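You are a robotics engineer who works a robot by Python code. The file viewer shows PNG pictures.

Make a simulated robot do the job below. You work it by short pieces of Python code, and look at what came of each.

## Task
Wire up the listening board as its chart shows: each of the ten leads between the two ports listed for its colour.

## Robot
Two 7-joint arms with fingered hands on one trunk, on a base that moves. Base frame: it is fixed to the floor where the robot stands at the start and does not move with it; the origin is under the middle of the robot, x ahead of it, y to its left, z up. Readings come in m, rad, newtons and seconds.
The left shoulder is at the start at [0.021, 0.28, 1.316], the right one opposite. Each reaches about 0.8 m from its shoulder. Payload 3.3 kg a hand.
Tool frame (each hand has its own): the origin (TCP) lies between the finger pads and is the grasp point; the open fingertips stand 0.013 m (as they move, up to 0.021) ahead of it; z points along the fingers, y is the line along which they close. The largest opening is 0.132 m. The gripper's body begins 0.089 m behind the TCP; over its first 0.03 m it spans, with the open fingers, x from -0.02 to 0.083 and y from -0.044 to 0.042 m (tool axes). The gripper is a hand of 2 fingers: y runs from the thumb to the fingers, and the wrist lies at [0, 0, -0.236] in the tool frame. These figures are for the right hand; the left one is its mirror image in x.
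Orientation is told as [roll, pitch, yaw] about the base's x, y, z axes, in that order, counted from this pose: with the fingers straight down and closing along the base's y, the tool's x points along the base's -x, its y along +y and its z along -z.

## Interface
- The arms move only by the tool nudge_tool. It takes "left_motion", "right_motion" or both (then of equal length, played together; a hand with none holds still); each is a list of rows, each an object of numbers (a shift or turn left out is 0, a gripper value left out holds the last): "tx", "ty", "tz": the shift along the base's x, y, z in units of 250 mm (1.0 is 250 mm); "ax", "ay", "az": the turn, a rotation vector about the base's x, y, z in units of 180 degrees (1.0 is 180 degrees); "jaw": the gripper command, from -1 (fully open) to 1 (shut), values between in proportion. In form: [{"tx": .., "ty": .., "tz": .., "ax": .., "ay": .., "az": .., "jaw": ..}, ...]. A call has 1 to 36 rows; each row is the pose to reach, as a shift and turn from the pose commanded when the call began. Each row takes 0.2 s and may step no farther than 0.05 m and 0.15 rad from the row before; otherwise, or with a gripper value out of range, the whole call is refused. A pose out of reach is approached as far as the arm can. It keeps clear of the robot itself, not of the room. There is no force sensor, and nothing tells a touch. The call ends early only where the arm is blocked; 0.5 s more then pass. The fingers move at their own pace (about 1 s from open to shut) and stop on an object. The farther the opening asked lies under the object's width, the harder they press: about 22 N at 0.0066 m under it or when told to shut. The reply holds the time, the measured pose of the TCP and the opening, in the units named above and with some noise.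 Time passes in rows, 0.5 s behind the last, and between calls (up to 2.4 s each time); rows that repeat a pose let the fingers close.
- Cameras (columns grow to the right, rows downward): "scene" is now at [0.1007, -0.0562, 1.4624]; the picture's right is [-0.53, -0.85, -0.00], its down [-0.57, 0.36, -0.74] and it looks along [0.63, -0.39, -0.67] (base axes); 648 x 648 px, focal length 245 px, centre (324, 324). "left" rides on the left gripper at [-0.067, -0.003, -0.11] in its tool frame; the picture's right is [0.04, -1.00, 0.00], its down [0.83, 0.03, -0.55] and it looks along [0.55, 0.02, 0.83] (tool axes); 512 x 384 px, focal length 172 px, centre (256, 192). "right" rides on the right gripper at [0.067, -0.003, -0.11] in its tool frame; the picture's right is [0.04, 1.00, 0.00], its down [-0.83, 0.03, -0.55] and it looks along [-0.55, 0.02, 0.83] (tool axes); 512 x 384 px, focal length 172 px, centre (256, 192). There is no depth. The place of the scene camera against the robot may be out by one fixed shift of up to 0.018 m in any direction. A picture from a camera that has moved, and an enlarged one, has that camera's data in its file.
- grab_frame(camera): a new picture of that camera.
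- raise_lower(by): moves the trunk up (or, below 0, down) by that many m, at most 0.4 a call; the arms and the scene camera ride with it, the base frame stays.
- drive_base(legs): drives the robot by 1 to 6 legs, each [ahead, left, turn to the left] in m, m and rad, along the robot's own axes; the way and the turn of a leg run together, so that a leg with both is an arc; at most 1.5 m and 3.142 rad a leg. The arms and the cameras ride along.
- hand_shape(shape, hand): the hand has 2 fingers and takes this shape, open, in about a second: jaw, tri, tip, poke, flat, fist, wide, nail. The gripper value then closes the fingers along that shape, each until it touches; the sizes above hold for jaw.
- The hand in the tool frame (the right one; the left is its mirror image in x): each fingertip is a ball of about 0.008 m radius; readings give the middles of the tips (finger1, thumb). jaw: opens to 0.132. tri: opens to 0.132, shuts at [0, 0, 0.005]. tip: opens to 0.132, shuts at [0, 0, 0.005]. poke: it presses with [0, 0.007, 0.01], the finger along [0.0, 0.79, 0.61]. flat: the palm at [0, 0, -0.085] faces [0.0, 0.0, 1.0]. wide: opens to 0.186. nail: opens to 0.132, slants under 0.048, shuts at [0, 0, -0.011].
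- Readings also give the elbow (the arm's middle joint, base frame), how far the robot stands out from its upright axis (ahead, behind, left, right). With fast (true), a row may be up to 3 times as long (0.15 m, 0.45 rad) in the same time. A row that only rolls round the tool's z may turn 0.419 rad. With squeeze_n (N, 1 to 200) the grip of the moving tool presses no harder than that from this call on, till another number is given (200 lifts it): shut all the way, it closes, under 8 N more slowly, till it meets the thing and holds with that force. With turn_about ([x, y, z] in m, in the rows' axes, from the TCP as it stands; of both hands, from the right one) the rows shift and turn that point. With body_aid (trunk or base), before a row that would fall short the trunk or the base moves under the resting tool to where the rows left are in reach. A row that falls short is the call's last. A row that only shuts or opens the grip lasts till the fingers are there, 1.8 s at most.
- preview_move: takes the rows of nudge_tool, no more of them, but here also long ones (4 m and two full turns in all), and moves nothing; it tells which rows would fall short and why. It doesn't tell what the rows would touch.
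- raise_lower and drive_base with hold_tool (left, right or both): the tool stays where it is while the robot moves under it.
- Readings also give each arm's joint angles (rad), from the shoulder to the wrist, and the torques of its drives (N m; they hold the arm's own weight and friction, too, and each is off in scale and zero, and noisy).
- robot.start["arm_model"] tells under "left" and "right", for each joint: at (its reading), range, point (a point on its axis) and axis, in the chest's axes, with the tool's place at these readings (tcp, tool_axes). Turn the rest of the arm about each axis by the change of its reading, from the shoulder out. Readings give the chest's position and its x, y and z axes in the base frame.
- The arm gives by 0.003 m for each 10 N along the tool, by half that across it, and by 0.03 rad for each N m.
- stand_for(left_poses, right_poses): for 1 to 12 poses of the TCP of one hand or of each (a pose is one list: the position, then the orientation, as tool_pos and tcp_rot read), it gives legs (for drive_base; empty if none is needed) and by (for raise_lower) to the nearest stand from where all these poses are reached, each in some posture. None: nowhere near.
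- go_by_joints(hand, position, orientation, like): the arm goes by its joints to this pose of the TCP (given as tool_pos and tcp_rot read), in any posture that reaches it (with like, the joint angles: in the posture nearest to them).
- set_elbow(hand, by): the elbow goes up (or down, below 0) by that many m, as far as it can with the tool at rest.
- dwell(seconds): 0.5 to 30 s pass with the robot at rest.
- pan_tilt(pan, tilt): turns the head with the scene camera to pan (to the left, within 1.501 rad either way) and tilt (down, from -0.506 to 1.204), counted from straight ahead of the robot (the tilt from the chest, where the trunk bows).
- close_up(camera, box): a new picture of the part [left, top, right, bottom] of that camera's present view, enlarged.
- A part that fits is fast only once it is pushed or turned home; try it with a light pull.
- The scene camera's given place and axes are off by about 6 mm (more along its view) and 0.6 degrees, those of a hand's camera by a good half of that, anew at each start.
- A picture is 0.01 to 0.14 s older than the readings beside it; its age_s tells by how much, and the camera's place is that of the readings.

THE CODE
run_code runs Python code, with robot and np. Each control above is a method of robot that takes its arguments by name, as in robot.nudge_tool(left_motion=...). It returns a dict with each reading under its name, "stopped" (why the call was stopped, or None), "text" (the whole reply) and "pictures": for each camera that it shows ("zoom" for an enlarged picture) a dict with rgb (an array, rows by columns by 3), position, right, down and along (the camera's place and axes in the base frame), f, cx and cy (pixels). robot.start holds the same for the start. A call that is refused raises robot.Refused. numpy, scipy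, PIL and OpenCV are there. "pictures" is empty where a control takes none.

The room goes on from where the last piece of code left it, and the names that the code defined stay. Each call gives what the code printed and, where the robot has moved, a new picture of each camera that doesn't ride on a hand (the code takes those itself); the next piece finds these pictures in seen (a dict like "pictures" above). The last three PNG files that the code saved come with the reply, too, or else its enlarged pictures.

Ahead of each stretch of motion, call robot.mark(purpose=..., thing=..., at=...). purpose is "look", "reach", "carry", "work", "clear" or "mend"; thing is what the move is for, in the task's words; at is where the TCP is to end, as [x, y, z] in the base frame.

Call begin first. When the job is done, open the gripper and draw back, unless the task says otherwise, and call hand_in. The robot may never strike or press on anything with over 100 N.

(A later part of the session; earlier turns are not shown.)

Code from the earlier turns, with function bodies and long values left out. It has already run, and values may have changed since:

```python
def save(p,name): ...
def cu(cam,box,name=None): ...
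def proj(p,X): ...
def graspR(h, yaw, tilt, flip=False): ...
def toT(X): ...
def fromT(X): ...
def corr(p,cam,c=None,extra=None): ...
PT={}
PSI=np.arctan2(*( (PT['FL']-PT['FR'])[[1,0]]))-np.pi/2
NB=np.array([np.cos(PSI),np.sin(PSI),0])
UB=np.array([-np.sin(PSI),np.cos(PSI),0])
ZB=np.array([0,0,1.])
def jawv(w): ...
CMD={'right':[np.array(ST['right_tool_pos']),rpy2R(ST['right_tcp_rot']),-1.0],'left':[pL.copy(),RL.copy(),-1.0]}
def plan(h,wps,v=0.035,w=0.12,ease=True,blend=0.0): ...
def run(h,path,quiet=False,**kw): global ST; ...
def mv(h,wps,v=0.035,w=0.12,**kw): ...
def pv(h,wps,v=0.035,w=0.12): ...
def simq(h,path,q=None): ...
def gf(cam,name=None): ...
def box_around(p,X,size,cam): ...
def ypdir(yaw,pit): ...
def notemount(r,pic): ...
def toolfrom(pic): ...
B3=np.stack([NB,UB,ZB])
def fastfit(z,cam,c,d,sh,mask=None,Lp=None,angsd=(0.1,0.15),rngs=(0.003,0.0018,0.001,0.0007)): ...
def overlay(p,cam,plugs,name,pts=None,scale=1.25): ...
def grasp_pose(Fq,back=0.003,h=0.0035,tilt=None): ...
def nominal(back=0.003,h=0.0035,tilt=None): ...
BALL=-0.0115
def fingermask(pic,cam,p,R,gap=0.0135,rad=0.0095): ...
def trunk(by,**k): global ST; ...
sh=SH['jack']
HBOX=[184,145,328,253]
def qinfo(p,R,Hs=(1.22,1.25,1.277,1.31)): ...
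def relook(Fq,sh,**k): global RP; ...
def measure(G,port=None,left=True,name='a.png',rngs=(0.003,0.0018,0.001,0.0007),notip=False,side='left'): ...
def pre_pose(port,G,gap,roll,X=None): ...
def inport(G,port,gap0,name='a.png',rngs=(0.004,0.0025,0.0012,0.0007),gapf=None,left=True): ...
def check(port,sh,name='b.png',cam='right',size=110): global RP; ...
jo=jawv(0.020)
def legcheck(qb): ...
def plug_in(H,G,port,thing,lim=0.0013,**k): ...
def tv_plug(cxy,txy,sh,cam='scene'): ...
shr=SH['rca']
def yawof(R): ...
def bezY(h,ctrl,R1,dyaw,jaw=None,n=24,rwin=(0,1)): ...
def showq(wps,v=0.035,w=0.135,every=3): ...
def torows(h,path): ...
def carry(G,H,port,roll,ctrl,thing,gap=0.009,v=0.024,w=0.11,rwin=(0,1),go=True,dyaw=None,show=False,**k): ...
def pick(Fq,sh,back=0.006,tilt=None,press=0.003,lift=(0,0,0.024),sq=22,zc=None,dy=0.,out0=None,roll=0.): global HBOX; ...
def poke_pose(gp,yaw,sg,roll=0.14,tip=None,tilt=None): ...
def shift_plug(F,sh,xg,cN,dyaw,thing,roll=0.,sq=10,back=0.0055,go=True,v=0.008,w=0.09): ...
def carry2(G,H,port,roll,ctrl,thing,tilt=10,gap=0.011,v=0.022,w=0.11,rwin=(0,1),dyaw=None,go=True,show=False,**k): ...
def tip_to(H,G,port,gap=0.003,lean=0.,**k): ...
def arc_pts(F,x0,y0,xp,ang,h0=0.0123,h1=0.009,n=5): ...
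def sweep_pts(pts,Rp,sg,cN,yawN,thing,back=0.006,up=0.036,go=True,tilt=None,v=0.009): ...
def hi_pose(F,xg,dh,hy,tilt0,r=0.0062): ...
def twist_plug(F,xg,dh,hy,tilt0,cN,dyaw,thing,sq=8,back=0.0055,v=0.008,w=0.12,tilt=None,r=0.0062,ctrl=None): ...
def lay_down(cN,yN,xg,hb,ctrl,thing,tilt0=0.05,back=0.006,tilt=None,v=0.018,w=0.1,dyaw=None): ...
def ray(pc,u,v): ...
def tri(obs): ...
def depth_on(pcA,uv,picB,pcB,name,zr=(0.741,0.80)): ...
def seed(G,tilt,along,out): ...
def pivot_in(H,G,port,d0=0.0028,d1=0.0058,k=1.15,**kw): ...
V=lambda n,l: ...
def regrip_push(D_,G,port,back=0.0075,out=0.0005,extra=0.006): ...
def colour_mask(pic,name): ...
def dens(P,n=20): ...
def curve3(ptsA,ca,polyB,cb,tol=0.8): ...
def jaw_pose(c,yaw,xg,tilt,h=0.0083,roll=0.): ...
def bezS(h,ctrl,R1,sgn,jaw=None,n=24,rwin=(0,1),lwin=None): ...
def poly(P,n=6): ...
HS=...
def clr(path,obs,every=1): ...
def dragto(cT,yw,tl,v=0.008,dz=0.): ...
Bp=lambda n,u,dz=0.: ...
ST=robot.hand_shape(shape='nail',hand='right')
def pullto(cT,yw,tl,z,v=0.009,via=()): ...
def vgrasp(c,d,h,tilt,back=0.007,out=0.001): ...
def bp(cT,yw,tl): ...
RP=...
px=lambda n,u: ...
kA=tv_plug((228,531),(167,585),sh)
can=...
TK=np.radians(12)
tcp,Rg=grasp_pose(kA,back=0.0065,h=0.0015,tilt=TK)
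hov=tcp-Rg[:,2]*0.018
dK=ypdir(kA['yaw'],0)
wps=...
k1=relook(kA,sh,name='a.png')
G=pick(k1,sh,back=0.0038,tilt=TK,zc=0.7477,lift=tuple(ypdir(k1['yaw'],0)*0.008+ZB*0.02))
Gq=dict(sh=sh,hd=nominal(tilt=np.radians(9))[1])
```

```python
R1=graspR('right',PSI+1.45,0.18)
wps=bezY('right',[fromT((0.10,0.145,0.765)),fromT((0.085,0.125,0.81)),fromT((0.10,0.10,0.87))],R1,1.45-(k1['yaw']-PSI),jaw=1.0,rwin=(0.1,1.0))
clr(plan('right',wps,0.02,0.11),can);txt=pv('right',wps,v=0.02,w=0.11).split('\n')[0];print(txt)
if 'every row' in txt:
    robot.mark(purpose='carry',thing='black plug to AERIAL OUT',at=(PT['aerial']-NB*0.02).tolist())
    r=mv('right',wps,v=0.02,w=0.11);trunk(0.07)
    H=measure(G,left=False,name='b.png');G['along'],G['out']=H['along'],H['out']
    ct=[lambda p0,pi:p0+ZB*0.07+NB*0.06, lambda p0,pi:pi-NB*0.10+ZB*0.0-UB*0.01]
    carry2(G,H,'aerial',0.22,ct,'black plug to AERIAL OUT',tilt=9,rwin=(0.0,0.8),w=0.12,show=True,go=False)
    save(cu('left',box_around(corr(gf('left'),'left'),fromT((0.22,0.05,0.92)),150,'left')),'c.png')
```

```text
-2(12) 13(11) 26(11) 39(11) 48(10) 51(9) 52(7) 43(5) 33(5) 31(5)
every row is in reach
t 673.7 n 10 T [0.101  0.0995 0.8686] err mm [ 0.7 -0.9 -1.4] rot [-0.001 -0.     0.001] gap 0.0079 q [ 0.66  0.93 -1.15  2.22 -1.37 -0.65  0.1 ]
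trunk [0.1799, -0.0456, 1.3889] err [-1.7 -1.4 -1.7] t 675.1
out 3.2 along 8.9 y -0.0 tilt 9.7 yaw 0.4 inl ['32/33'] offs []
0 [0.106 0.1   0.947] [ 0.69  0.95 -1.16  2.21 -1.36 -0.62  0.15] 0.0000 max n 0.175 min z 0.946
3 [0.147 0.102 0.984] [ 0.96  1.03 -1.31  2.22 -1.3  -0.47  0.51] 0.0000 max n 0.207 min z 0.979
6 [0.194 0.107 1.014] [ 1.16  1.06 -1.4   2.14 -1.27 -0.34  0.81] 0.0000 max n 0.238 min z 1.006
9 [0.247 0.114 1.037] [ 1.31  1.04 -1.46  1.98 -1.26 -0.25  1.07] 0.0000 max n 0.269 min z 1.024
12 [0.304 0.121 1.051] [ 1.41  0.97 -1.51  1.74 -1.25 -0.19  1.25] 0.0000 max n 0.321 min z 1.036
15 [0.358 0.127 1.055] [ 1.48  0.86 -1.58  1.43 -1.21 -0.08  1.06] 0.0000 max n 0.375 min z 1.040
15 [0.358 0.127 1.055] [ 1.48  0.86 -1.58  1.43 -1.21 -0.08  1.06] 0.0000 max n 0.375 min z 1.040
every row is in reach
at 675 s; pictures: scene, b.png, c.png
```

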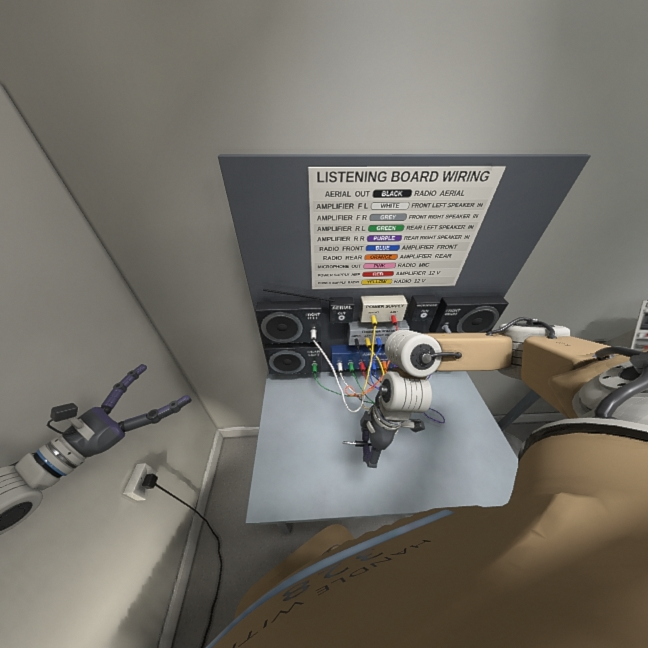

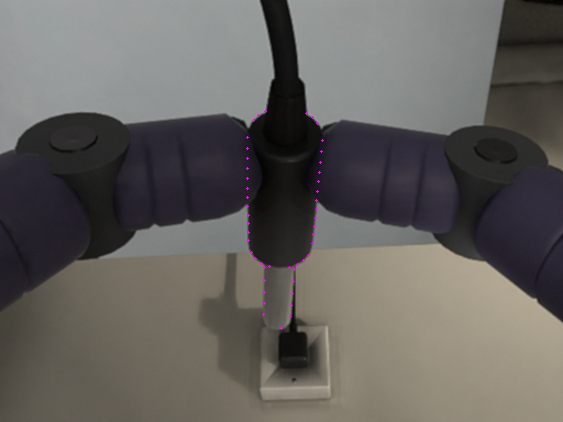

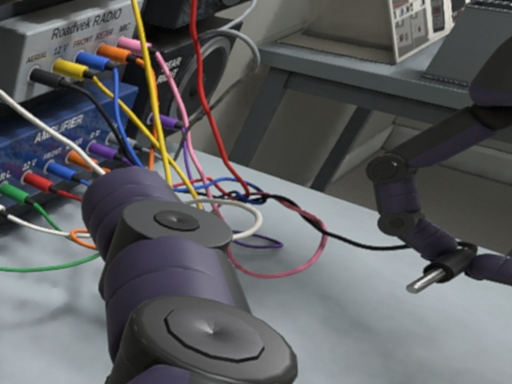

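```python
Hn=carry2(G,H,'aerial',0.22,ct,'black plug to AERIAL OUT',tilt=7,rwin=(0.0,0.8),w=0.12,gap=0.013)
print(ST['right_joint torques']);save(gf('right'),'b.png');save(cu('left',box_around(corr(gf('left'),'left'),fromT((0.32,0.05,0.98)),170,'left')),'c.png')
```

```text
every row is in reach
t 678.6 n 16 T [0.3567 0.1254 1.0541] err mm [ 0.4 -1.6 -1.1] rot [0.003 0.    0.006] gap 0.0063 q [ 1.45  0.86 -1.5   1.4  -1.28 -0.07  1.03]
wrist room at home [-0. -4.]
out 3.7 along 8.2 y 0.5 tilt 7.6 yaw 0.9 inl ['24/32', '21/30'] offs [-0.1 -0. ]
   ring 43 [0.4 1.1] ringL 48 [4.7 1.3] dir [ 0.024 -0.007] tip [-12.4   1.3  -1.7]
[12.59, 1.78, 6.09, 0.15, 0.6, -0.15, 0.1]
at 679 s; pictures: scene, a.png, b.png, c.png
```

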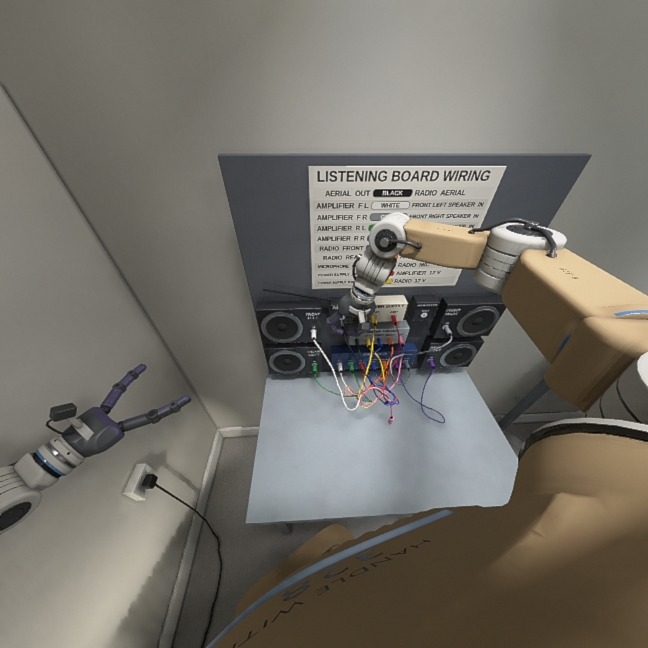

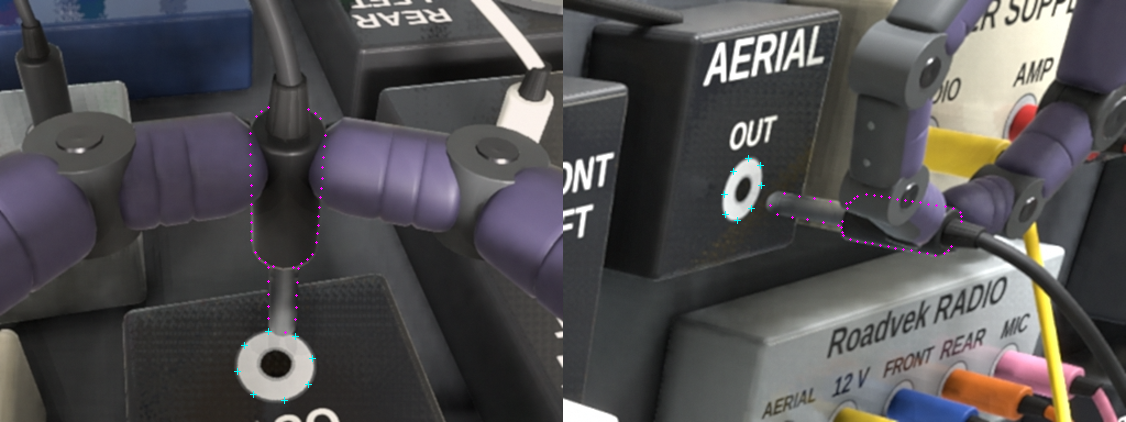

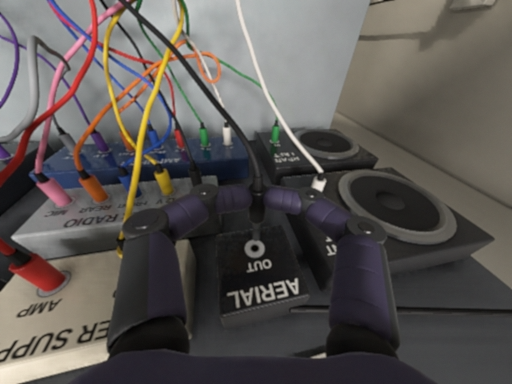

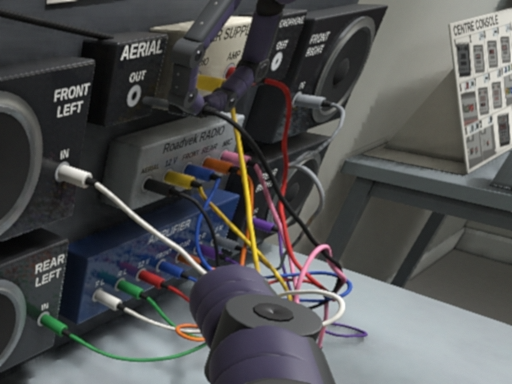

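```python
H,D_=plug_in(Hn,G,'aerial','black plug into AERIAL OUT')
```

```text
t 680.4 n 3 T [0.3659 0.1251 1.0563] err mm [ 0.5 -1.8 -0.3] rot [0.004 0.001 0.004] gap 0.0062 q [ 1.45  0.84 -1.5   1.35 -1.27 -0.07  1.02]
out 5.0 along 9.5 y 0.6 tilt 6.5 yaw 0.7 inl ['25/30', '24/31'] offs [ 0.1 -0.2]
   ring 40 [ 1.  -0.8] ringL 43 [4.5 1.3] dir [-0.011  0.018] tip [-3.2 -0.7  0.4]
t 682.0 n 6 T [0.3812 0.126  1.0557] err mm [-0.8 -0.4 -1.4] rot [ 0.004 -0.001 -0.002] gap 0.0062 q [ 1.47  0.79 -1.52  1.19 -1.28 -0.01  0.93]
torques [14.47, 1.48, 5.42, -0.83, 1.16, -0.66, 0.09]
aerial gap 14.7 mm port off [0.1 1.5] inl body 16/22 ring 37/37
   in hand: out 4.5 along 8.7 y 0.3 tilt 6.5
   side: aerial gap 15.9 mm port off [4.7 1.4] inl body 17/21 ring 36/36
t 683.5 n 5 T [0.3974 0.1262 1.056 ] err mm [-3.9  1.2 -1.1] rot [0.003 0.003 0.003] gap 0.0061 q [ 1.49  0.73 -1.55  1.03 -1.27  0.04  0.84]
torques [16.98, 2.02, 5.74, -2.1, 2.77, -1.47, 0.01]
aerial gap -0.5 mm port off [ 0.2 -1.1] inl body 14/21 ring 32/34
   in hand: out 4.8 along 8.8 y 0.1 tilt 6.3
   side: aerial gap 0.5 mm port off [2.  0.4] inl body 15/20 ring 16/16
at 684 s; pictures: scene, a.png, b.png
```

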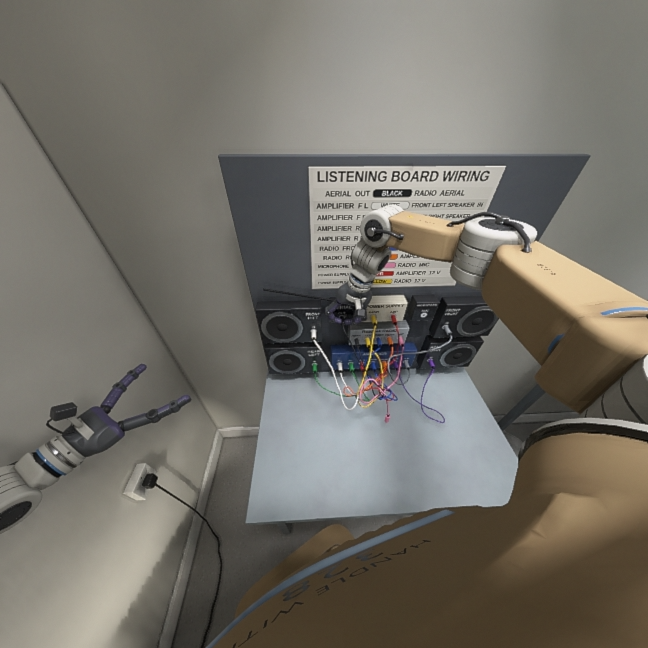

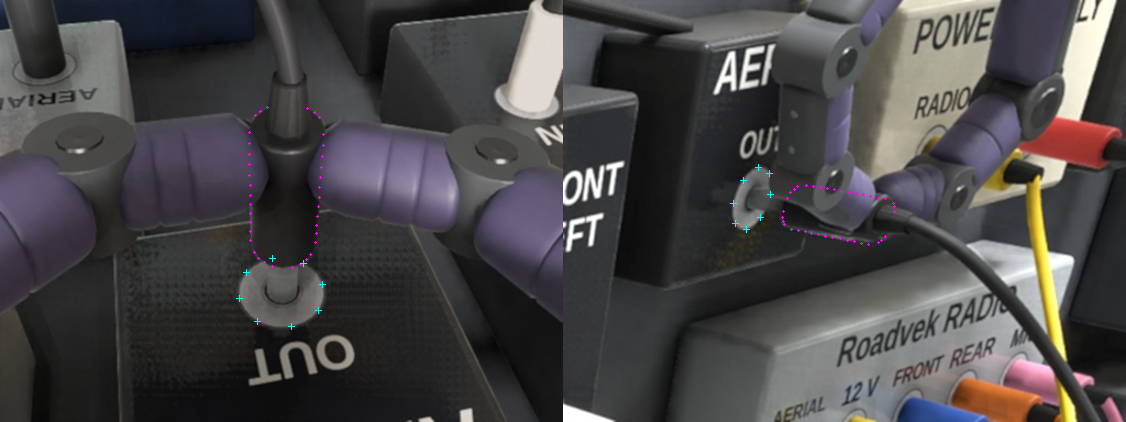

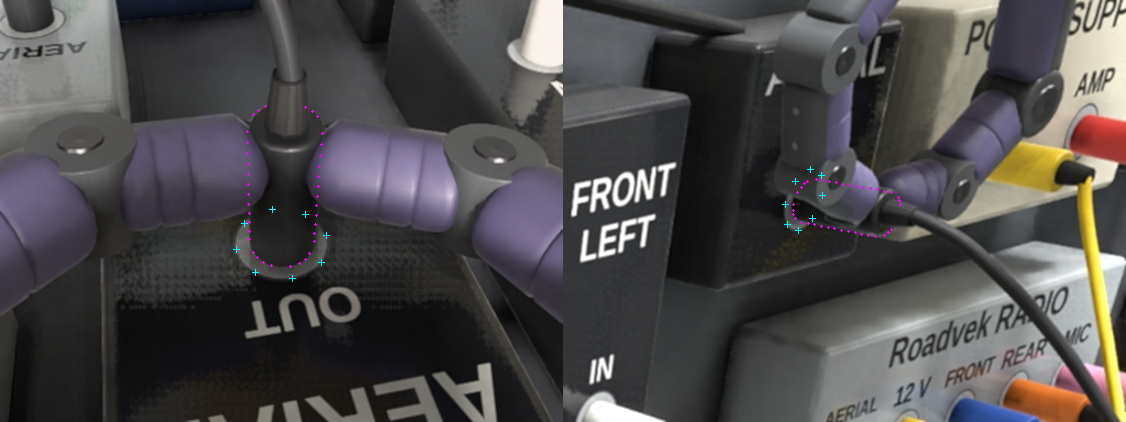

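```python
p0,R0_,_=CMD['right'];r=run('right',[(p0-NB*0.0035,R0_,1.0),(p0-NB*0.007,R0_,1.0)]);print(r['right_joint torques'])
D_=inport(G,'aerial',0.0,name='b.png',rngs=(0.002,0.001,0.0007),left=False)
```

```text
t 684.4 n 2 T [0.3973 0.127  1.0568] err mm [ 2.8 -0.7 -0.3] rot [ 0.006 -0.003 -0.   ] gap 0.0053 q [ 1.48  0.75 -1.54  1.09 -1.27  0.02  0.87]
[13.3, 1.18, 4.97, 0.93, -0.55, 0.66, 0.1]
aerial gap -0.8 mm port off [ 0.1 -0.2] inl body 19/21 ring 33/33
   in hand: out 5.0 along 9.6 y 0.3 tilt 6.7
at 684 s; pictures: scene, b.png
```

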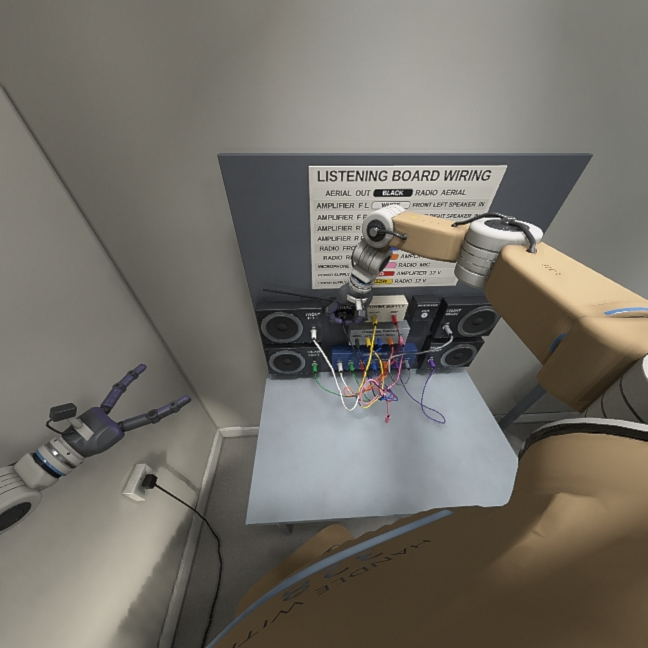

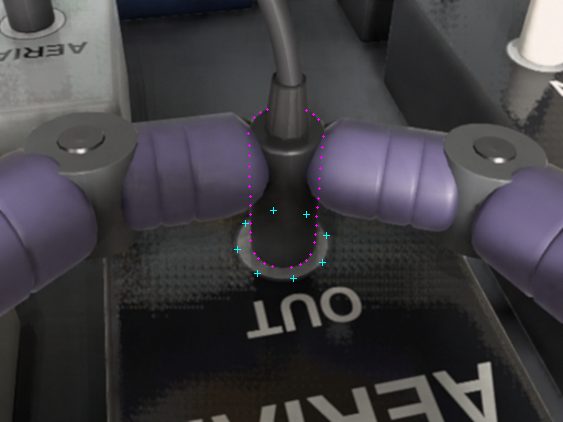

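```python
jr=jawv(0.021);p0,R0_,_=CMD['right'];p1=p0+NB*0.0015
a=p1-R0_[:,2]*0.028-NB*0.014;b=a-NB*0.04-R0_[:,2]*0.008
robot.mark(purpose='clear',thing='black plug in AERIAL OUT',at=b.tolist())
r=run('right',[(p1,R0_,jr),(p1,R0_,jr),(p1-R0_[:,2]*0.006-NB*0.002,R0_,jr),(p1-R0_[:,2]*0.016-NB*0.006,R0_,jr),(a,R0_,jr),((a+b)/2,R0_,jr),(b,R0_,jr)])
check('aerial',sh,name=None)
Zs=cu('scene',box_around(corr(gf('scene'),'scene'),fromT((0.28,-0.03,0.86)),100,'scene'));save(Zs,'a.png')
Zl=cu('left',box_around(corr(gf('left'),'left'),fromT((0.28,-0.03,0.90)),100,'left'));save(Zl,'b.png')
Zr=cu('right',[0,0,256,192]);save(Zr,'c.png')
```

```text
t 688.5 n 7 T [0.3373 0.1202 1.0934] err mm [-0.1  1.1  1.4] rot [ 0.007 -0.001 -0.   ] gap 0.0198 q [ 1.58  0.92 -1.63  1.56 -1.27 -0.01  1.18]
aerial gap -3.4 mm port off [1.6 2.5] inl body 19/34 ring 3/17
at 688 s; pictures: scene, a.png, b.png, c.png
```

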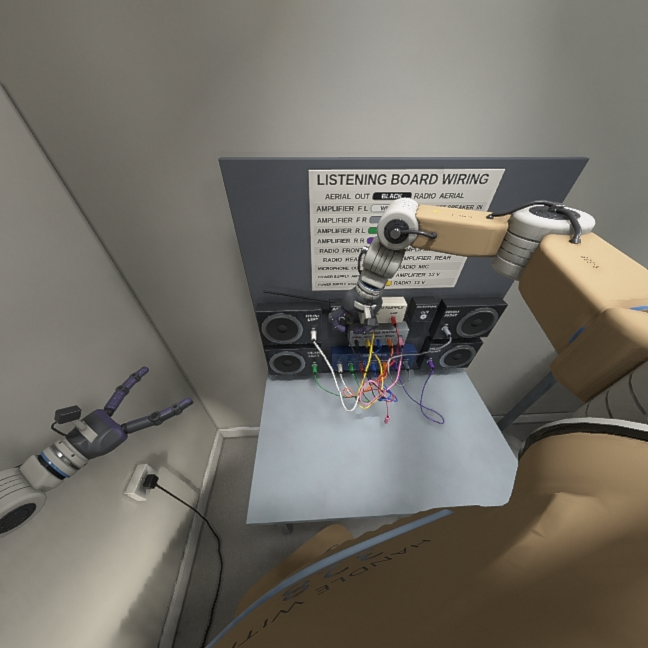

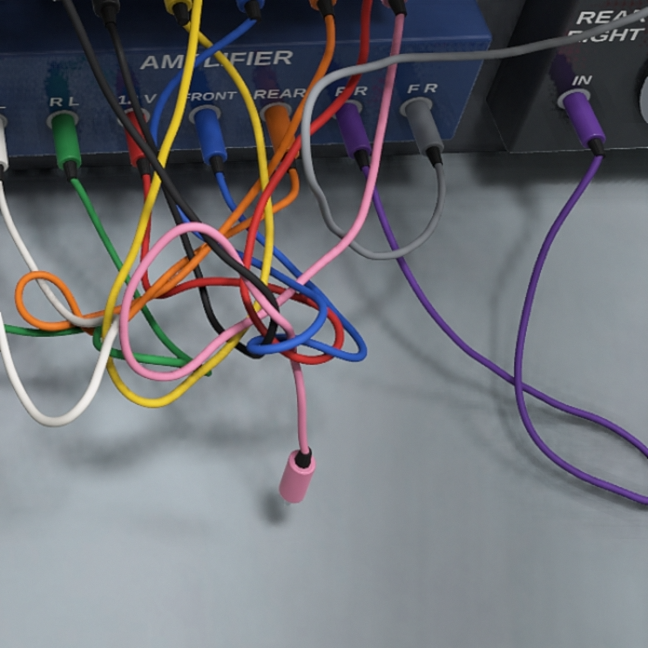

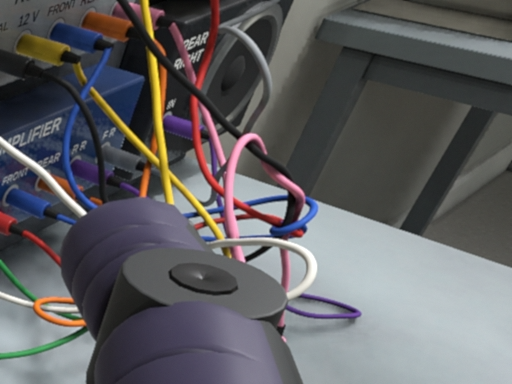

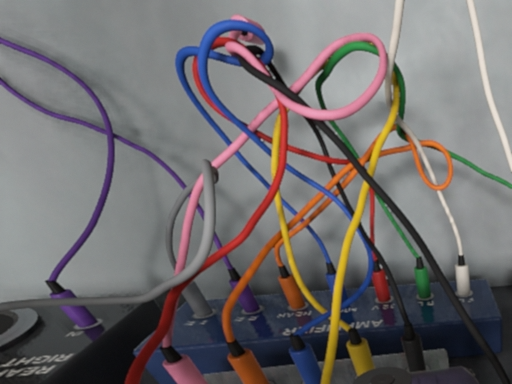

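```python
cs,cl,cr_=corr(Zs,'scene'),corr(Zl,'left'),corr(Zr,'right')
X,e=tri([(cs,(304,453)),(cl,(282,327))]);print('boot',np.round(toT(X),4),e);Xb=X
o,d=ray(cs,287,506);ts=np.linspace(0.6,1.0,4001);P=o+d*ts[:,None];k=np.argmin(abs(np.linalg.norm(P-Xb,axis=1)-0.054)+(P[:,2]>Xb[2]-0.03)*1);Xt=P[k];print('tip',np.round(toT(Xt),4))
print('Pb cord');curve3([(298,375),(303,410),(304,440)],cs,[(287,250),(286,285),(283,325)],cl)
print('eye');print([ (np.round(toT(tri([(cs,a),(cr_,b)])[0]),3),tri([(cs,a),(cr_,b)])[1]) for a,b in [((262,345),(266,50)),((322,310),(203,62)),((362,352),(182,52)),((338,335),(200,50))]])
print('pink loop');curve3([(200,228),(150,250),(125,320),(150,373),(195,360),(240,322),(300,280),(350,240),(380,150)],cs,[(235,45),(270,80),(300,108),(335,115),(370,95),(385,60),(360,38),(325,55),(290,92),(245,135),(205,175),(185,230),(178,285),(168,345)],cr_)
print('grey');curve3([(560,45),(440,57),(340,72),(308,120),(315,195),(350,243),(390,257),(435,215)],cs,[(0,303),(100,300),(160,290),(200,255),(211,205),(208,163),(180,200),(169,245),(180,280)],cr_)
print('red');curve3([(365,30),(330,115),(270,190),(246,260),(262,325)],cs,[(130,384),(160,320),(200,262),(250,225),(283,165),(280,100),(245,65),(215,45)],cr_)
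```

```text
boot [ 0.2299 -0.0109  0.8325] [1.1, 1.1]
tip [ 0.2283 -0.0118  0.7785]
Pb cord
(298, 375) [([0.243, -0.003, 0.88], np.float64(0.2))]
(303, 410) [([0.237, -0.008, 0.858], np.float64(0.4))]
(304, 440) [([0.232, -0.01, 0.839], np.float64(0.0))]
eye
[(array([0.244, 0.021, 0.905]), [3.0, 3.0]), (array([ 0.251, -0.005,  0.921]), [2.8, 2.8]), (array([ 0.246, -0.027,  0.89 ]), [4.5, 4.5]), (array([ 0.246, -0.012,  0.907]), [4.9, 4.9])]
pink loop
(200, 228) [([0.267, 0.05, 0.966], np.float64(0.0)), ([0.257, 0.054, 0.982], np.float64(0.0))]
(150, 250) [([0.265, 0.071, 0.955], np.float64(0.4)), ([0.245, 0.078, 0.985], np.float64(0.0))]
(125, 320) [([0.255, 0.08, 0.915], np.float64(0.2)), ([0.246, 0.083, 0.93], np.float64(0.0))]
(150, 373) [([0.268, 0.058, 0.844], np.float64(0.0)), ([0.24, 0.069, 0.895], np.float64(0.4))]
(195, 360) [([0.274, 0.034, 0.843], np.float64(0.0)), ([0.248, 0.046, 0.888], np.float64(0.2))]
(240, 322) [([0.261, 0.023, 0.898], np.float64(0.2)), ([0.265, 0.021, 0.891], np.float64(0.0))]
(300, 280) [([0.286, -0.012, 0.892], np.float64(0.2))]
(350, 240) [([0.306, -0.042, 0.892], np.float64(0.2))]
(380, 150) [([0.34, -0.061, 0.918], np.float64(0.2))]
grey
(560, 45) []
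(440, 57) [([0.339, -0.074, 0.988], np.float64(0.4))]
(340, 72) [([0.327, -0.023, 0.995], np.float64(0.4)), ([0.327, -0.022, 0.996], np.float64(0.0))]
(308, 120) [([0.308, -0.004, 0.986], np.float64(0.2)), ([0.292, 0.003, 1.006], np.float64(0.2))]
(315, 195) [([0.294, -0.011, 0.948], np.float64(0.0))]
(350, 243) [([0.313, -0.047, 0.879], np.float64(0.2)), ([0.302, -0.04, 0.896], np.float64(0.4))]
(390, 257) [([0.348, -0.092, 0.81], np.float64(0.6)), ([0.318, -0.073, 0.856], np.float64(0.6))]
(435, 215) [([0.393, -0.139, 0.781], np.float64(0.0)), ([0.356, -0.114, 0.836], np.float64(0.2))]
red
(365, 30) [([0.347, -0.039, 1.001], np.float64(0.6))]
(330, 115) [([0.331, -0.026, 0.958], np.float64(0.6))]
(270, 190) [([0.312, 0.002, 0.929], np.float64(0.8))]
(246, 260) [([0.288, 0.016, 0.907], np.float64(0.2)), ([0.257, 0.031, 0.956], np.float64(0.2))]
(262, 325) [([0.296, -0.006, 0.835], np.float64(0.2)), ([0.256, 0.015, 0.902], np.float64(0.2))]
at 688 s; pictures: none, as the robot has not moved
```

```python
cB=fromT((0.2292,-0.0113,0.8055));dB=-ZB;TB=np.radians(20);hB=0.45
can=np.concatenate([poly([[0.376,0.21,1.01],[0.325,0.16,0.959],[0.276,0.141,0.935],[0.24,0.132,0.922],[0.209,0.122,0.918],[0.196,0.109,0.924],[0.2,0.094,0.931],[0.234,0.075,0.921]]),
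 poly([[0.376,0.03,1.063],[0.35,0.04,1.017],[0.31,0.049,0.956],[0.244,0.077,0.887],[0.23,0.055,0.862],[0.258,0.024,0.861]]),
 poly([[0.418,-0.21,1.01],[0.376,-0.21,1.01],[0.355,-0.17,1.0],[0.339,-0.074,0.988],[0.327,-0.022,0.996],[0.295,0.002,1.0],[0.294,-0.011,0.948],[0.302,-0.04,0.896],[0.318,-0.073,0.856],[0.356,-0.114,0.836]]),
 poly([[0.418,-0.03,1.063],[0.376,-0.03,1.063],[0.347,-0.039,1.001],[0.312,0.002,0.929],[0.256,0.015,0.902]]),poly([[0.418,0.125,1.063],[0.376,0.125,1.063],[0.32,0.09,1.02],[0.25,0.03,0.95],[0.24,0.01,0.905],[0.246,-0.027,0.89]]),
 poly([[0.25,0.02,0.94],[0.257,0.054,0.982],[0.245,0.078,0.975],[0.246,0.083,0.93],[0.24,0.069,0.895]]),poly([[0.338,-0.172,0.805],[0.288,-0.153,0.768],[0.255,-0.165,0.756],[0.237,-0.21,0.748]])])
pg,Rg=vgrasp(cB,dB,hB,TB);hov=pg-Rg[:,2]*0.04
for dz in (0.0,0.035):
    wps=bezS('right',[fromT((0.22,0.10,1.12)),fromT((0.15,-0.10,1.07)),fromT((0.15,-0.11,0.90)),hov-Rg[:,2]*0.03+ZB*dz,hov+ZB*dz],Rg,-1,jaw=jawv(0.028),rwin=(0.12,0.92),lwin=(0.4,0.97),n=24)
    pull=[bp((0.20,-0.035,0.815),-2.6,-0.9),bp((0.15,-0.09,0.81),-2.45,-0.45),bp((0.08,-0.17,0.81),-2.35,-0.1)]
    rows=wps+[(p+ZB*dz,R,j) for p,R,j in [(pg,Rg,jo)]+pull]
    print(dz,robot.preview_move(right_motion=torows('right',rows))['text'].split('\n')[0])
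    path=plan('right',rows,0.04,0.145);S=simq('right',path)
    for (p,R,j),(q,e) in list(zip(path,S))[::3]:print('  ',np.round(toT(p),3),np.round(q,2),round(e,4))
    clr(plan('right',wps,0.04,0.145)+[(pg,Rg,0)],can)
Gq=dict(sh=shr,hd=nominal(tilt=np.radians(15))[1]);Gq['hc']=np.array([0,0,BALL])+Gq['hd']*0.007
p,R=pre_pose('mic',Gq,-0.015,0.5);qinfo(p,R,(1.32,1.35,1.385))
```

```text
0.0 every row is in reach
   [0.319 0.114 1.095] [ 1.59  0.96 -1.63  1.65 -1.28 -0.02  1.23] 0.0
   [0.243 0.056 1.088] [ 1.54  1.24 -1.6   2.1  -1.28 -0.11  1.61] 0.0
   [ 0.201 -0.001  1.053] [ 1.32  1.48 -1.55  2.25 -1.15 -0.2   1.9 ] 0.0
   [ 0.178 -0.042  1.003] [ 0.93  1.66 -1.59  2.25 -0.66 -0.37  1.97] 0.0
   [ 0.17  -0.061  0.95 ] [ 0.49  1.6  -1.75  2.15  0.21 -0.45  1.89] 0.0
   [ 0.171 -0.062  0.9  ] [ 0.08  1.33 -1.64  1.88  0.77 -0.37  2.04] 0.0
   [ 0.18  -0.05   0.859] [-0.2   1.02 -1.35  1.52  0.94 -0.19  2.31] 0.0
   [ 0.193 -0.033  0.832] [-0.34  0.66 -0.92  1.12  0.89  0.18  2.57] 0.0
   [ 0.224 -0.018  0.808] [-0.31  0.55 -0.63  1.04  0.56  0.29  2.41] 0.0
   [ 0.181 -0.059  0.804] [-0.49  0.86 -0.51  1.46  0.16 -0.1   2.4 ] 0.0
   [ 0.119 -0.126  0.799] [-0.58  1.04 -0.41  1.58 -0.25 -0.29  2.51] 0.0
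60(1) 83(1) 98(0) 103(3) 105(0) 100(0) 93(2) 85(2) 81(2) 83(4) 85(4) 92(4) 94(2) 85(2) 77(2) 71(2) 67(2) 66(2) 66(2) 67(2) 69(0) 71(0) 70(3) 49(3)
0.035 every row is in reach
   [0.319 0.114 1.095] [ 1.59  0.96 -1.63  1.65 -1.28 -0.02  1.23] 0.0
   [0.243 0.056 1.088] [ 1.54  1.24 -1.6   2.1  -1.28 -0.11  1.61] 0.0
   [ 0.201 -0.001  1.055] [ 1.32  1.48 -1.55  2.25 -1.16 -0.2   1.9 ] 0.0
   [ 0.178 -0.042  1.007] [ 0.95  1.67 -1.58  2.27 -0.68 -0.36  1.99] 0.0
   [ 0.17  -0.061  0.96 ] [ 0.52  1.64 -1.76  2.18  0.19 -0.45  1.9 ] 0.0
   [ 0.171 -0.062  0.917] [ 0.11  1.39 -1.68  1.96  0.77 -0.39  2.02] 0.0
   [ 0.179 -0.05   0.884] [-0.18  1.11 -1.41  1.66  0.99 -0.25  2.28] 0.0
   [ 0.193 -0.033  0.865] [-0.36  0.8  -1.03  1.34  0.98  0.04  2.55] 0.0
   [ 0.224 -0.018  0.843] [-0.37  0.7  -0.73  1.28  0.66  0.13  2.46] 0.0
   [ 0.181 -0.059  0.839] [-0.52  1.03 -0.63  1.64  0.27 -0.2   2.52] 0.0
   [ 0.119 -0.126  0.834] [-0.55  1.26 -0.62  1.75 -0.11 -0.32  2.71] 0.0
60(1) 83(1) 98(0) 103(3) 106(0) 101(0) 94(2) 86(2) 83(2) 85(2) 88(4) 94(4) 99(2) 94(2) 87(2) 80(2) 74(0) 68(0) 64(0) 59(0) 56(0) 52(0) 46(0) 49(3)
1.32 [ 1.3   1.39 -1.2   1.01 -1.29  0.35  0.23] 0.17
1.35 [ 1.14  1.38 -1.13  1.01 -1.2   0.38  0.24] 0.27
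1.385 [ 1.01  1.35 -1.1   0.98 -1.09  0.4   0.23] 0.38
at 688 s; pictures: scene
```

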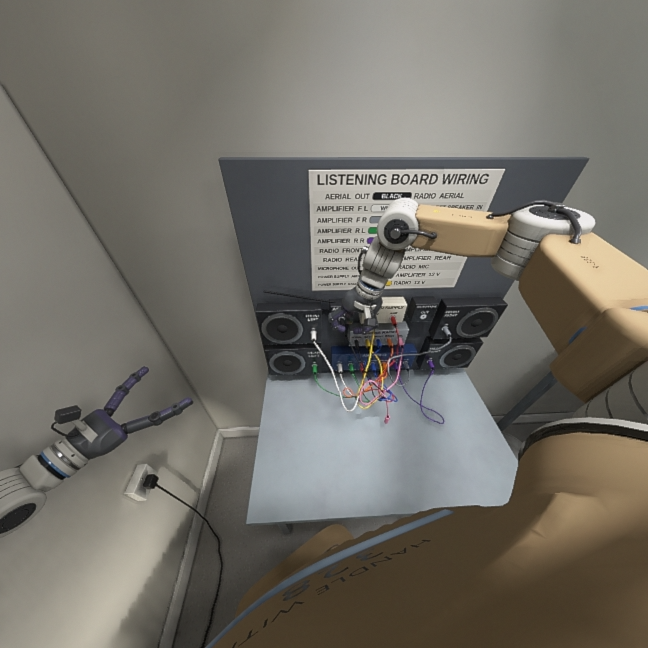

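```python
wps=bezS('right',[fromT((0.22,0.10,1.12)),fromT((0.15,-0.10,1.07)),fromT((0.15,-0.11,0.90)),hov-Rg[:,2]*0.03,hov],Rg,-1,jaw=jawv(0.028),rwin=(0.12,0.92),lwin=(0.4,0.97),n=24)
robot.mark(purpose='reach',thing='second pink plug',at=pg.tolist())
r=mv('right',wps,v=0.04,w=0.145)
RP=gf('right');notemount(ST,RP);save(RP,'c.png')
Z=cu('right',box_around(corr(RP,'right'),cB,110,'right'));overlay(Z,'right',[(cB,ypdir(0.1,-1.56),shr)],'a.png')
Zs=cu('scene',box_around(corr(gf('scene'),'scene'),cB,30,'scene'));overlay(Zs,'scene',[(cB,ypdir(0.1,-1.56),shr)],'b.png')
```

```text
t 694.0 n 23 T [ 0.2048 -0.0239  0.821 ] err mm [ 0.3 -0.9 -1.2] rot [ 0.002  0.003 -0.002] gap 0.0252 q [-0.12  0.44 -1.32  0.51  1.22  0.14  3.03]
at 694 s; pictures: scene, c.png, a.png, b.png
```

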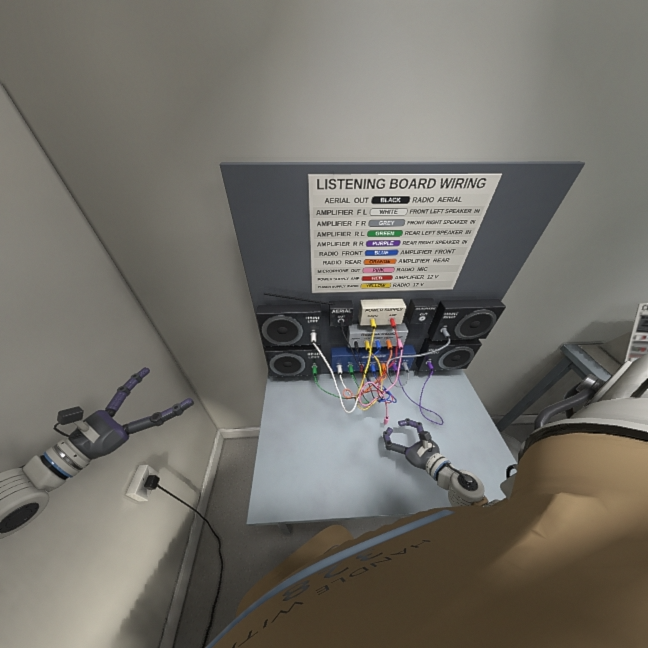

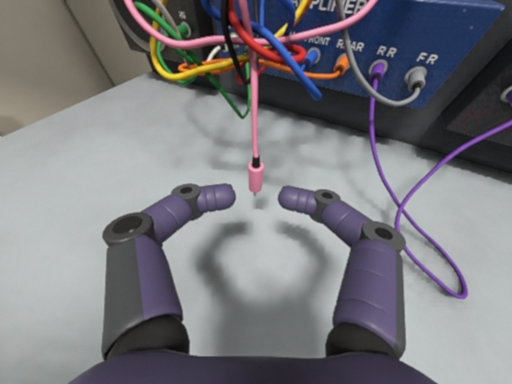

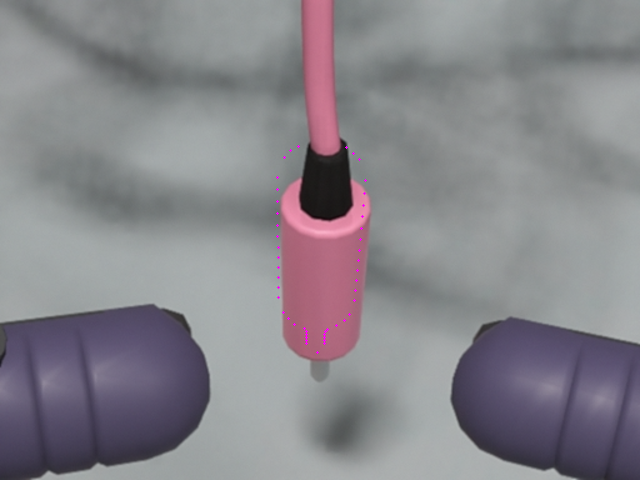

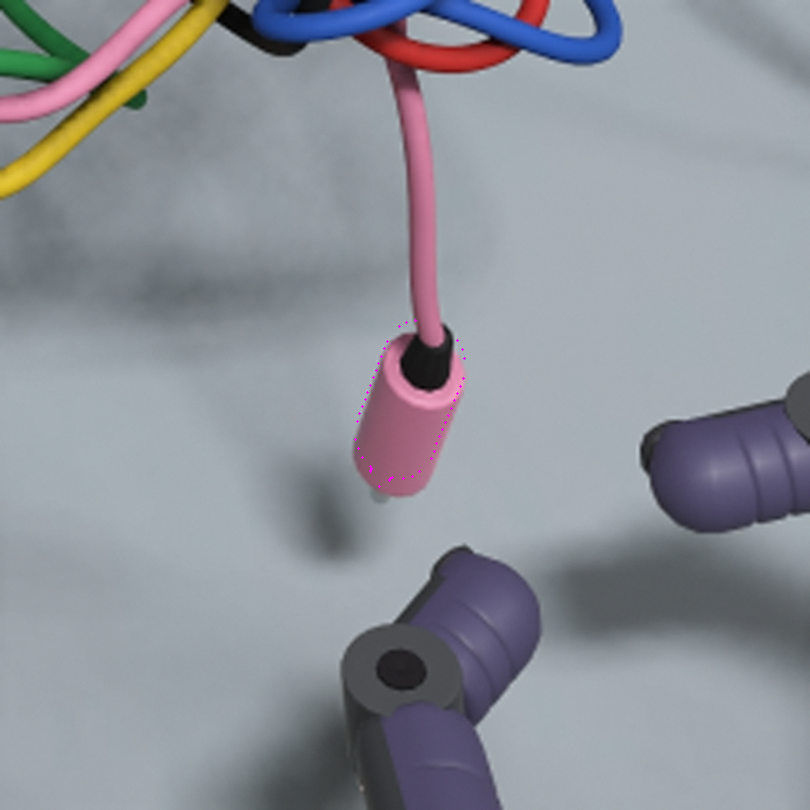

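```python
cs,cr_=corr(Zs,'scene'),corr(Z,'right')
Xr,e=tri([(cs,np.array((425,372))*0.8),(cr_,np.array((325,207))*0.8)]);print(np.round(toT(Xr),4),e)
Xt,e=tri([(cs,np.array((381,495))*0.8),(cr_,np.array((319,375))*0.8)]);print(np.round(toT(Xt),4),e,np.linalg.norm(Xt-Xr))
d0=(Xt-Xr)/np.linalg.norm(Xt-Xr);c0=Xr+d0*0.015;print(toT(c0),B3@d0)
Fb=fastfit(Z,'right',c0,d0,shr,None,Lp=np.eye(3)/0.002,angsd=(1.0,0.04),rngs=(0.0012,0.0008,0.0006));print(toT(Fb['c']),np.round(B3@Fb['d'],3),Fb['inl'],Fb['n'])
overlay(Z,'right',[(Fb['c'],Fb['d'],shr)],'a.png')
Rg=CMD['right'][1];cB2=(c0+Fb['c'])/2;ball=cB2-Fb['d']*0.007;err=toolfrom(RP)[0]-CMD['right'][0];print(np.round(B3@err*1000,1));pd=ball-Rg[:,2]*BALL-err+Rg[:,2]*0.0005;j=CMD['right'][2]
path=plan('right',[(pd-Rg[:,2]*0.012,Rg,j,0.010),(pd,Rg,j,0.006)])
print(robot.preview_move(right_motion=torows('right',path+pull))['text'].split('\n')[0])
```

```text
[ 0.2294 -0.0123  0.8136] [0.3, 0.3]
[ 0.2293 -0.0126  0.7713] [0.5, 0.5] 0.04221763733183401
[ 0.2293 -0.0124  0.7986] [-0.002 -0.007 -1.   ]
[ 0.2249 -0.0142  0.8043] [-0.003 -0.004 -1.   ] 49 49
[-0.9 -2.2 -2.1]
every row is in reach
at 694 s; pictures: scene, a.png
```

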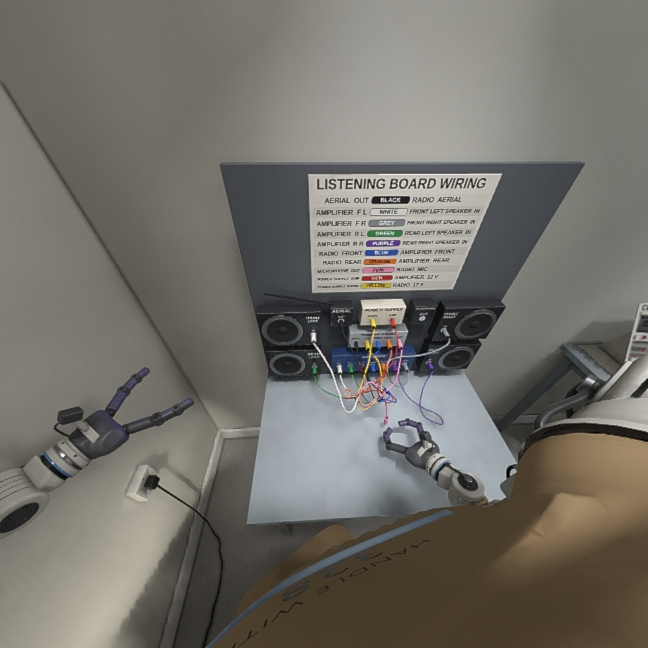

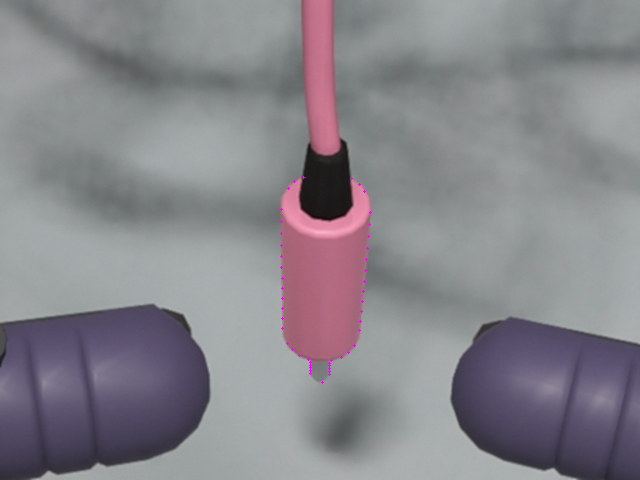

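```python
r=run('right',path)
G=dict(sh=shr,along=0.007,out=0.0,hd=nominal(tilt=TB)[1],sa=0.004,so=0.003)
Z=cu('right',HBOX);p,R=toolfrom(Z)
Fc=fastfit(Z,'right',cB2,Fb['d'],shr,fingermask(Z,'right',p,R,gap=0.021),Lp=np.eye(3)/0.004,angsd=(1.0,0.02),rngs=(0.003,0.0015,0.0008,0.0006))
hc=R.T@(Fc['c']-p);hd=R.T@Fc['d'];dn=np.array([hd[2],0,-hd[0]]);o=hc-np.array([0,0,BALL]);print('size fit: out %.1f along %.1f y %.1f tilt %.1f'%(o@dn*1000,o@hd*1000,o[1]*1000,np.degrees(np.arctan2(hd[2],-hd[0]))),Fc['inl'],Fc['n'],toT(Fc['c']))
X2,e=tri([(cr_,proj(cr_,Fb['c'])),(corr(Z,'right'),proj(corr(Z,'right'),Fc['c']))]);o=R.T@(X2-p)-np.array([0,0,BALL]);print('two hand views: out %.1f along %.1f y %.1f'%(o@dn*1000,o@hd*1000,o[1]*1000),e,toT(X2))
overlay(Z,'right',[(Fc['c'],Fc['d'],shr)],'a.png')
Zs=cu('scene',box_around(corr(gf('scene'),'scene'),cB2,30,'scene'));save(Zs,'b.png')
```

```text
t 695.7 n 6 T [ 0.2383 -0.0061  0.8059] err mm [ 0.1  0.1 -0.5] rot [ 0.002  0.004 -0.001] gap 0.0252 q [-0.04  0.29 -0.88  0.33  0.97  0.52  2.84]
size fit: out -1.6 along 5.6 y 1.7 tilt 21.2 34 37 [ 0.2252 -0.0123  0.8033]
two hand views: out -0.1 along 7.8 y 2.6 [0.8, 0.8] [ 0.2269 -0.0125  0.8011]
at 696 s; pictures: scene, a.png, b.png
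```

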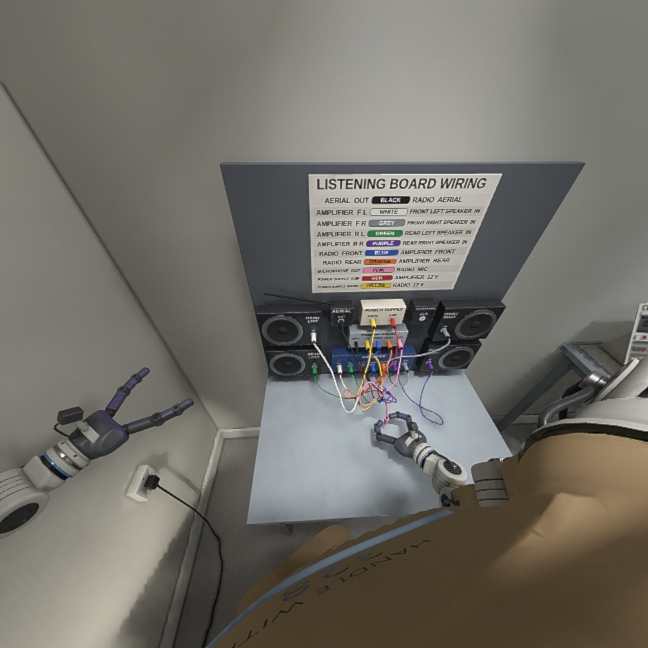

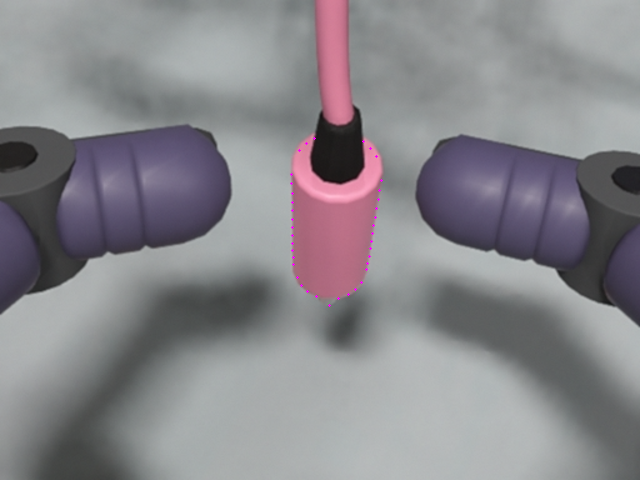

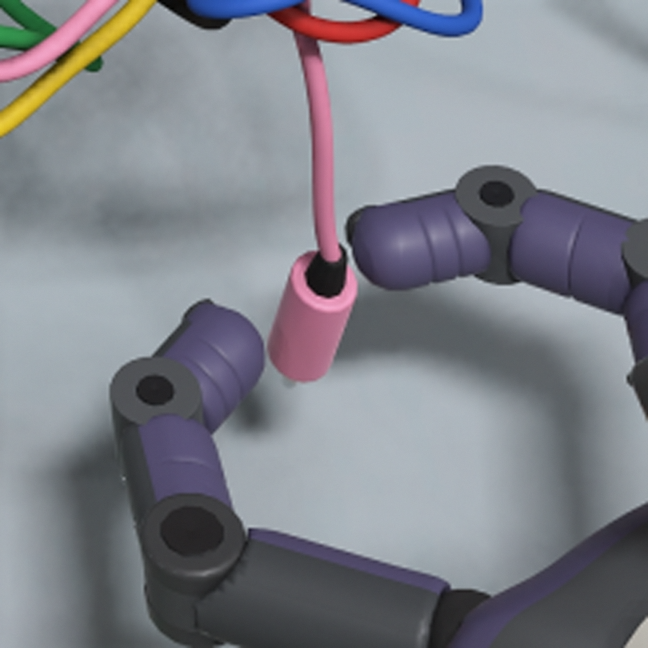

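```python
p0,Rg,j=CMD['right'];f=Rg[:,2]-Fb['d']*(Rg[:,2]@Fb['d']);f/=np.linalg.norm(f);pd=p0-f*0.002+Rg[:,1]*0.002
r=run('right',[(pd,Rg,j),(pd,Rg,1.0),(pd,Rg,1.0),(pd,Rg,1.0)],squeeze_n=22)
G=dict(sh=shr,along=0.007,out=0.0012,hd=nominal(tilt=TB)[1],sa=0.0015,so=0.0012)
H=measure(G,left=False,name='b.png')
```

```text
t 697.4 n 4 T [ 0.2374 -0.0078  0.806 ] err mm [ 0.5  1.  -0.4] rot [ 0.002  0.004 -0.001] gap 0.0076 q [-0.06  0.3  -0.88  0.35  0.96  0.52  2.83]
out -1.5 along 6.5 y -0.6 tilt 19.8 yaw -0.1 inl ['20/22'] offs []
at 697 s; pictures: scene, b.png
```

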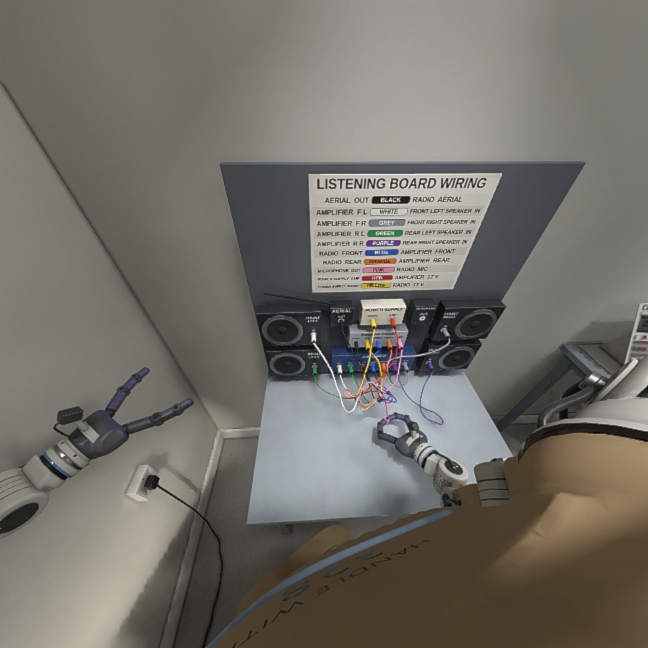

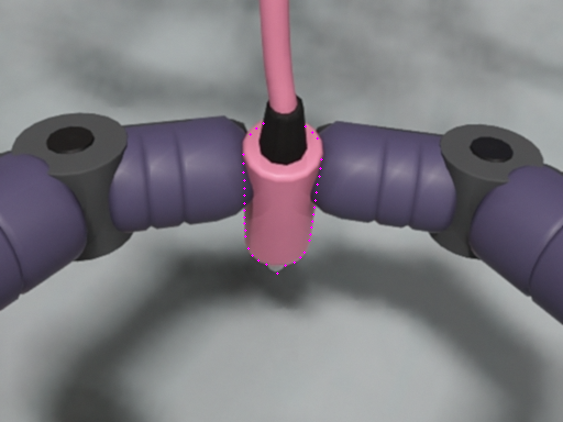

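```python
pull=[bp((0.21,-0.028,0.811),-2.65,-1.05),bp((0.18,-0.058,0.812),-2.52,-0.75),bp((0.145,-0.095,0.812),-2.42,-0.48),bp((0.105,-0.14,0.815),-2.36,-0.27)]
txt=pv('right',pull+[bp((0.07,-0.18,0.82),-2.35,-0.15)],v=0.012,w=0.08).split('\n')[0];print(txt)
if 'every row' in txt:
    robot.mark(purpose='work',thing='second pink plug: draw out its cord',at=fromT((0.07,-0.18,0.81)).tolist())
    r=mv('right',pull,v=0.012,w=0.08);print(r['right_joint torques'])
    H=measure(G,left=False,name='b.png')
    Zs=cu('scene',box_around(corr(gf('scene'),'scene'),fromT((0.24,-0.05,0.88)),110,'scene'));save(Zs,'a.png')
    Zl=cu('left',box_around(corr(gf('left'),'left'),fromT((0.23,-0.05,0.91)),110,'left'));save(Zl,'c.png')
```

```text
every row is in reach
t 701.2 n 17 T [ 0.1075 -0.1397  0.8042] err mm [-0.4 -1.8  0.3] rot [-0.002  0.    -0.002] gap 0.0075 q [-0.17  1.26 -1.18  1.62  0.06 -0.25  2.74]
[0.98, 10.93, 1.18, 1.02, 0.17, -0.07, 0.06]
out -1.0 along 6.5 y -0.3 tilt 19.8 yaw -1.8 inl ['19/21'] offs []
at 701 s; pictures: scene, b.png, a.png, c.png
```

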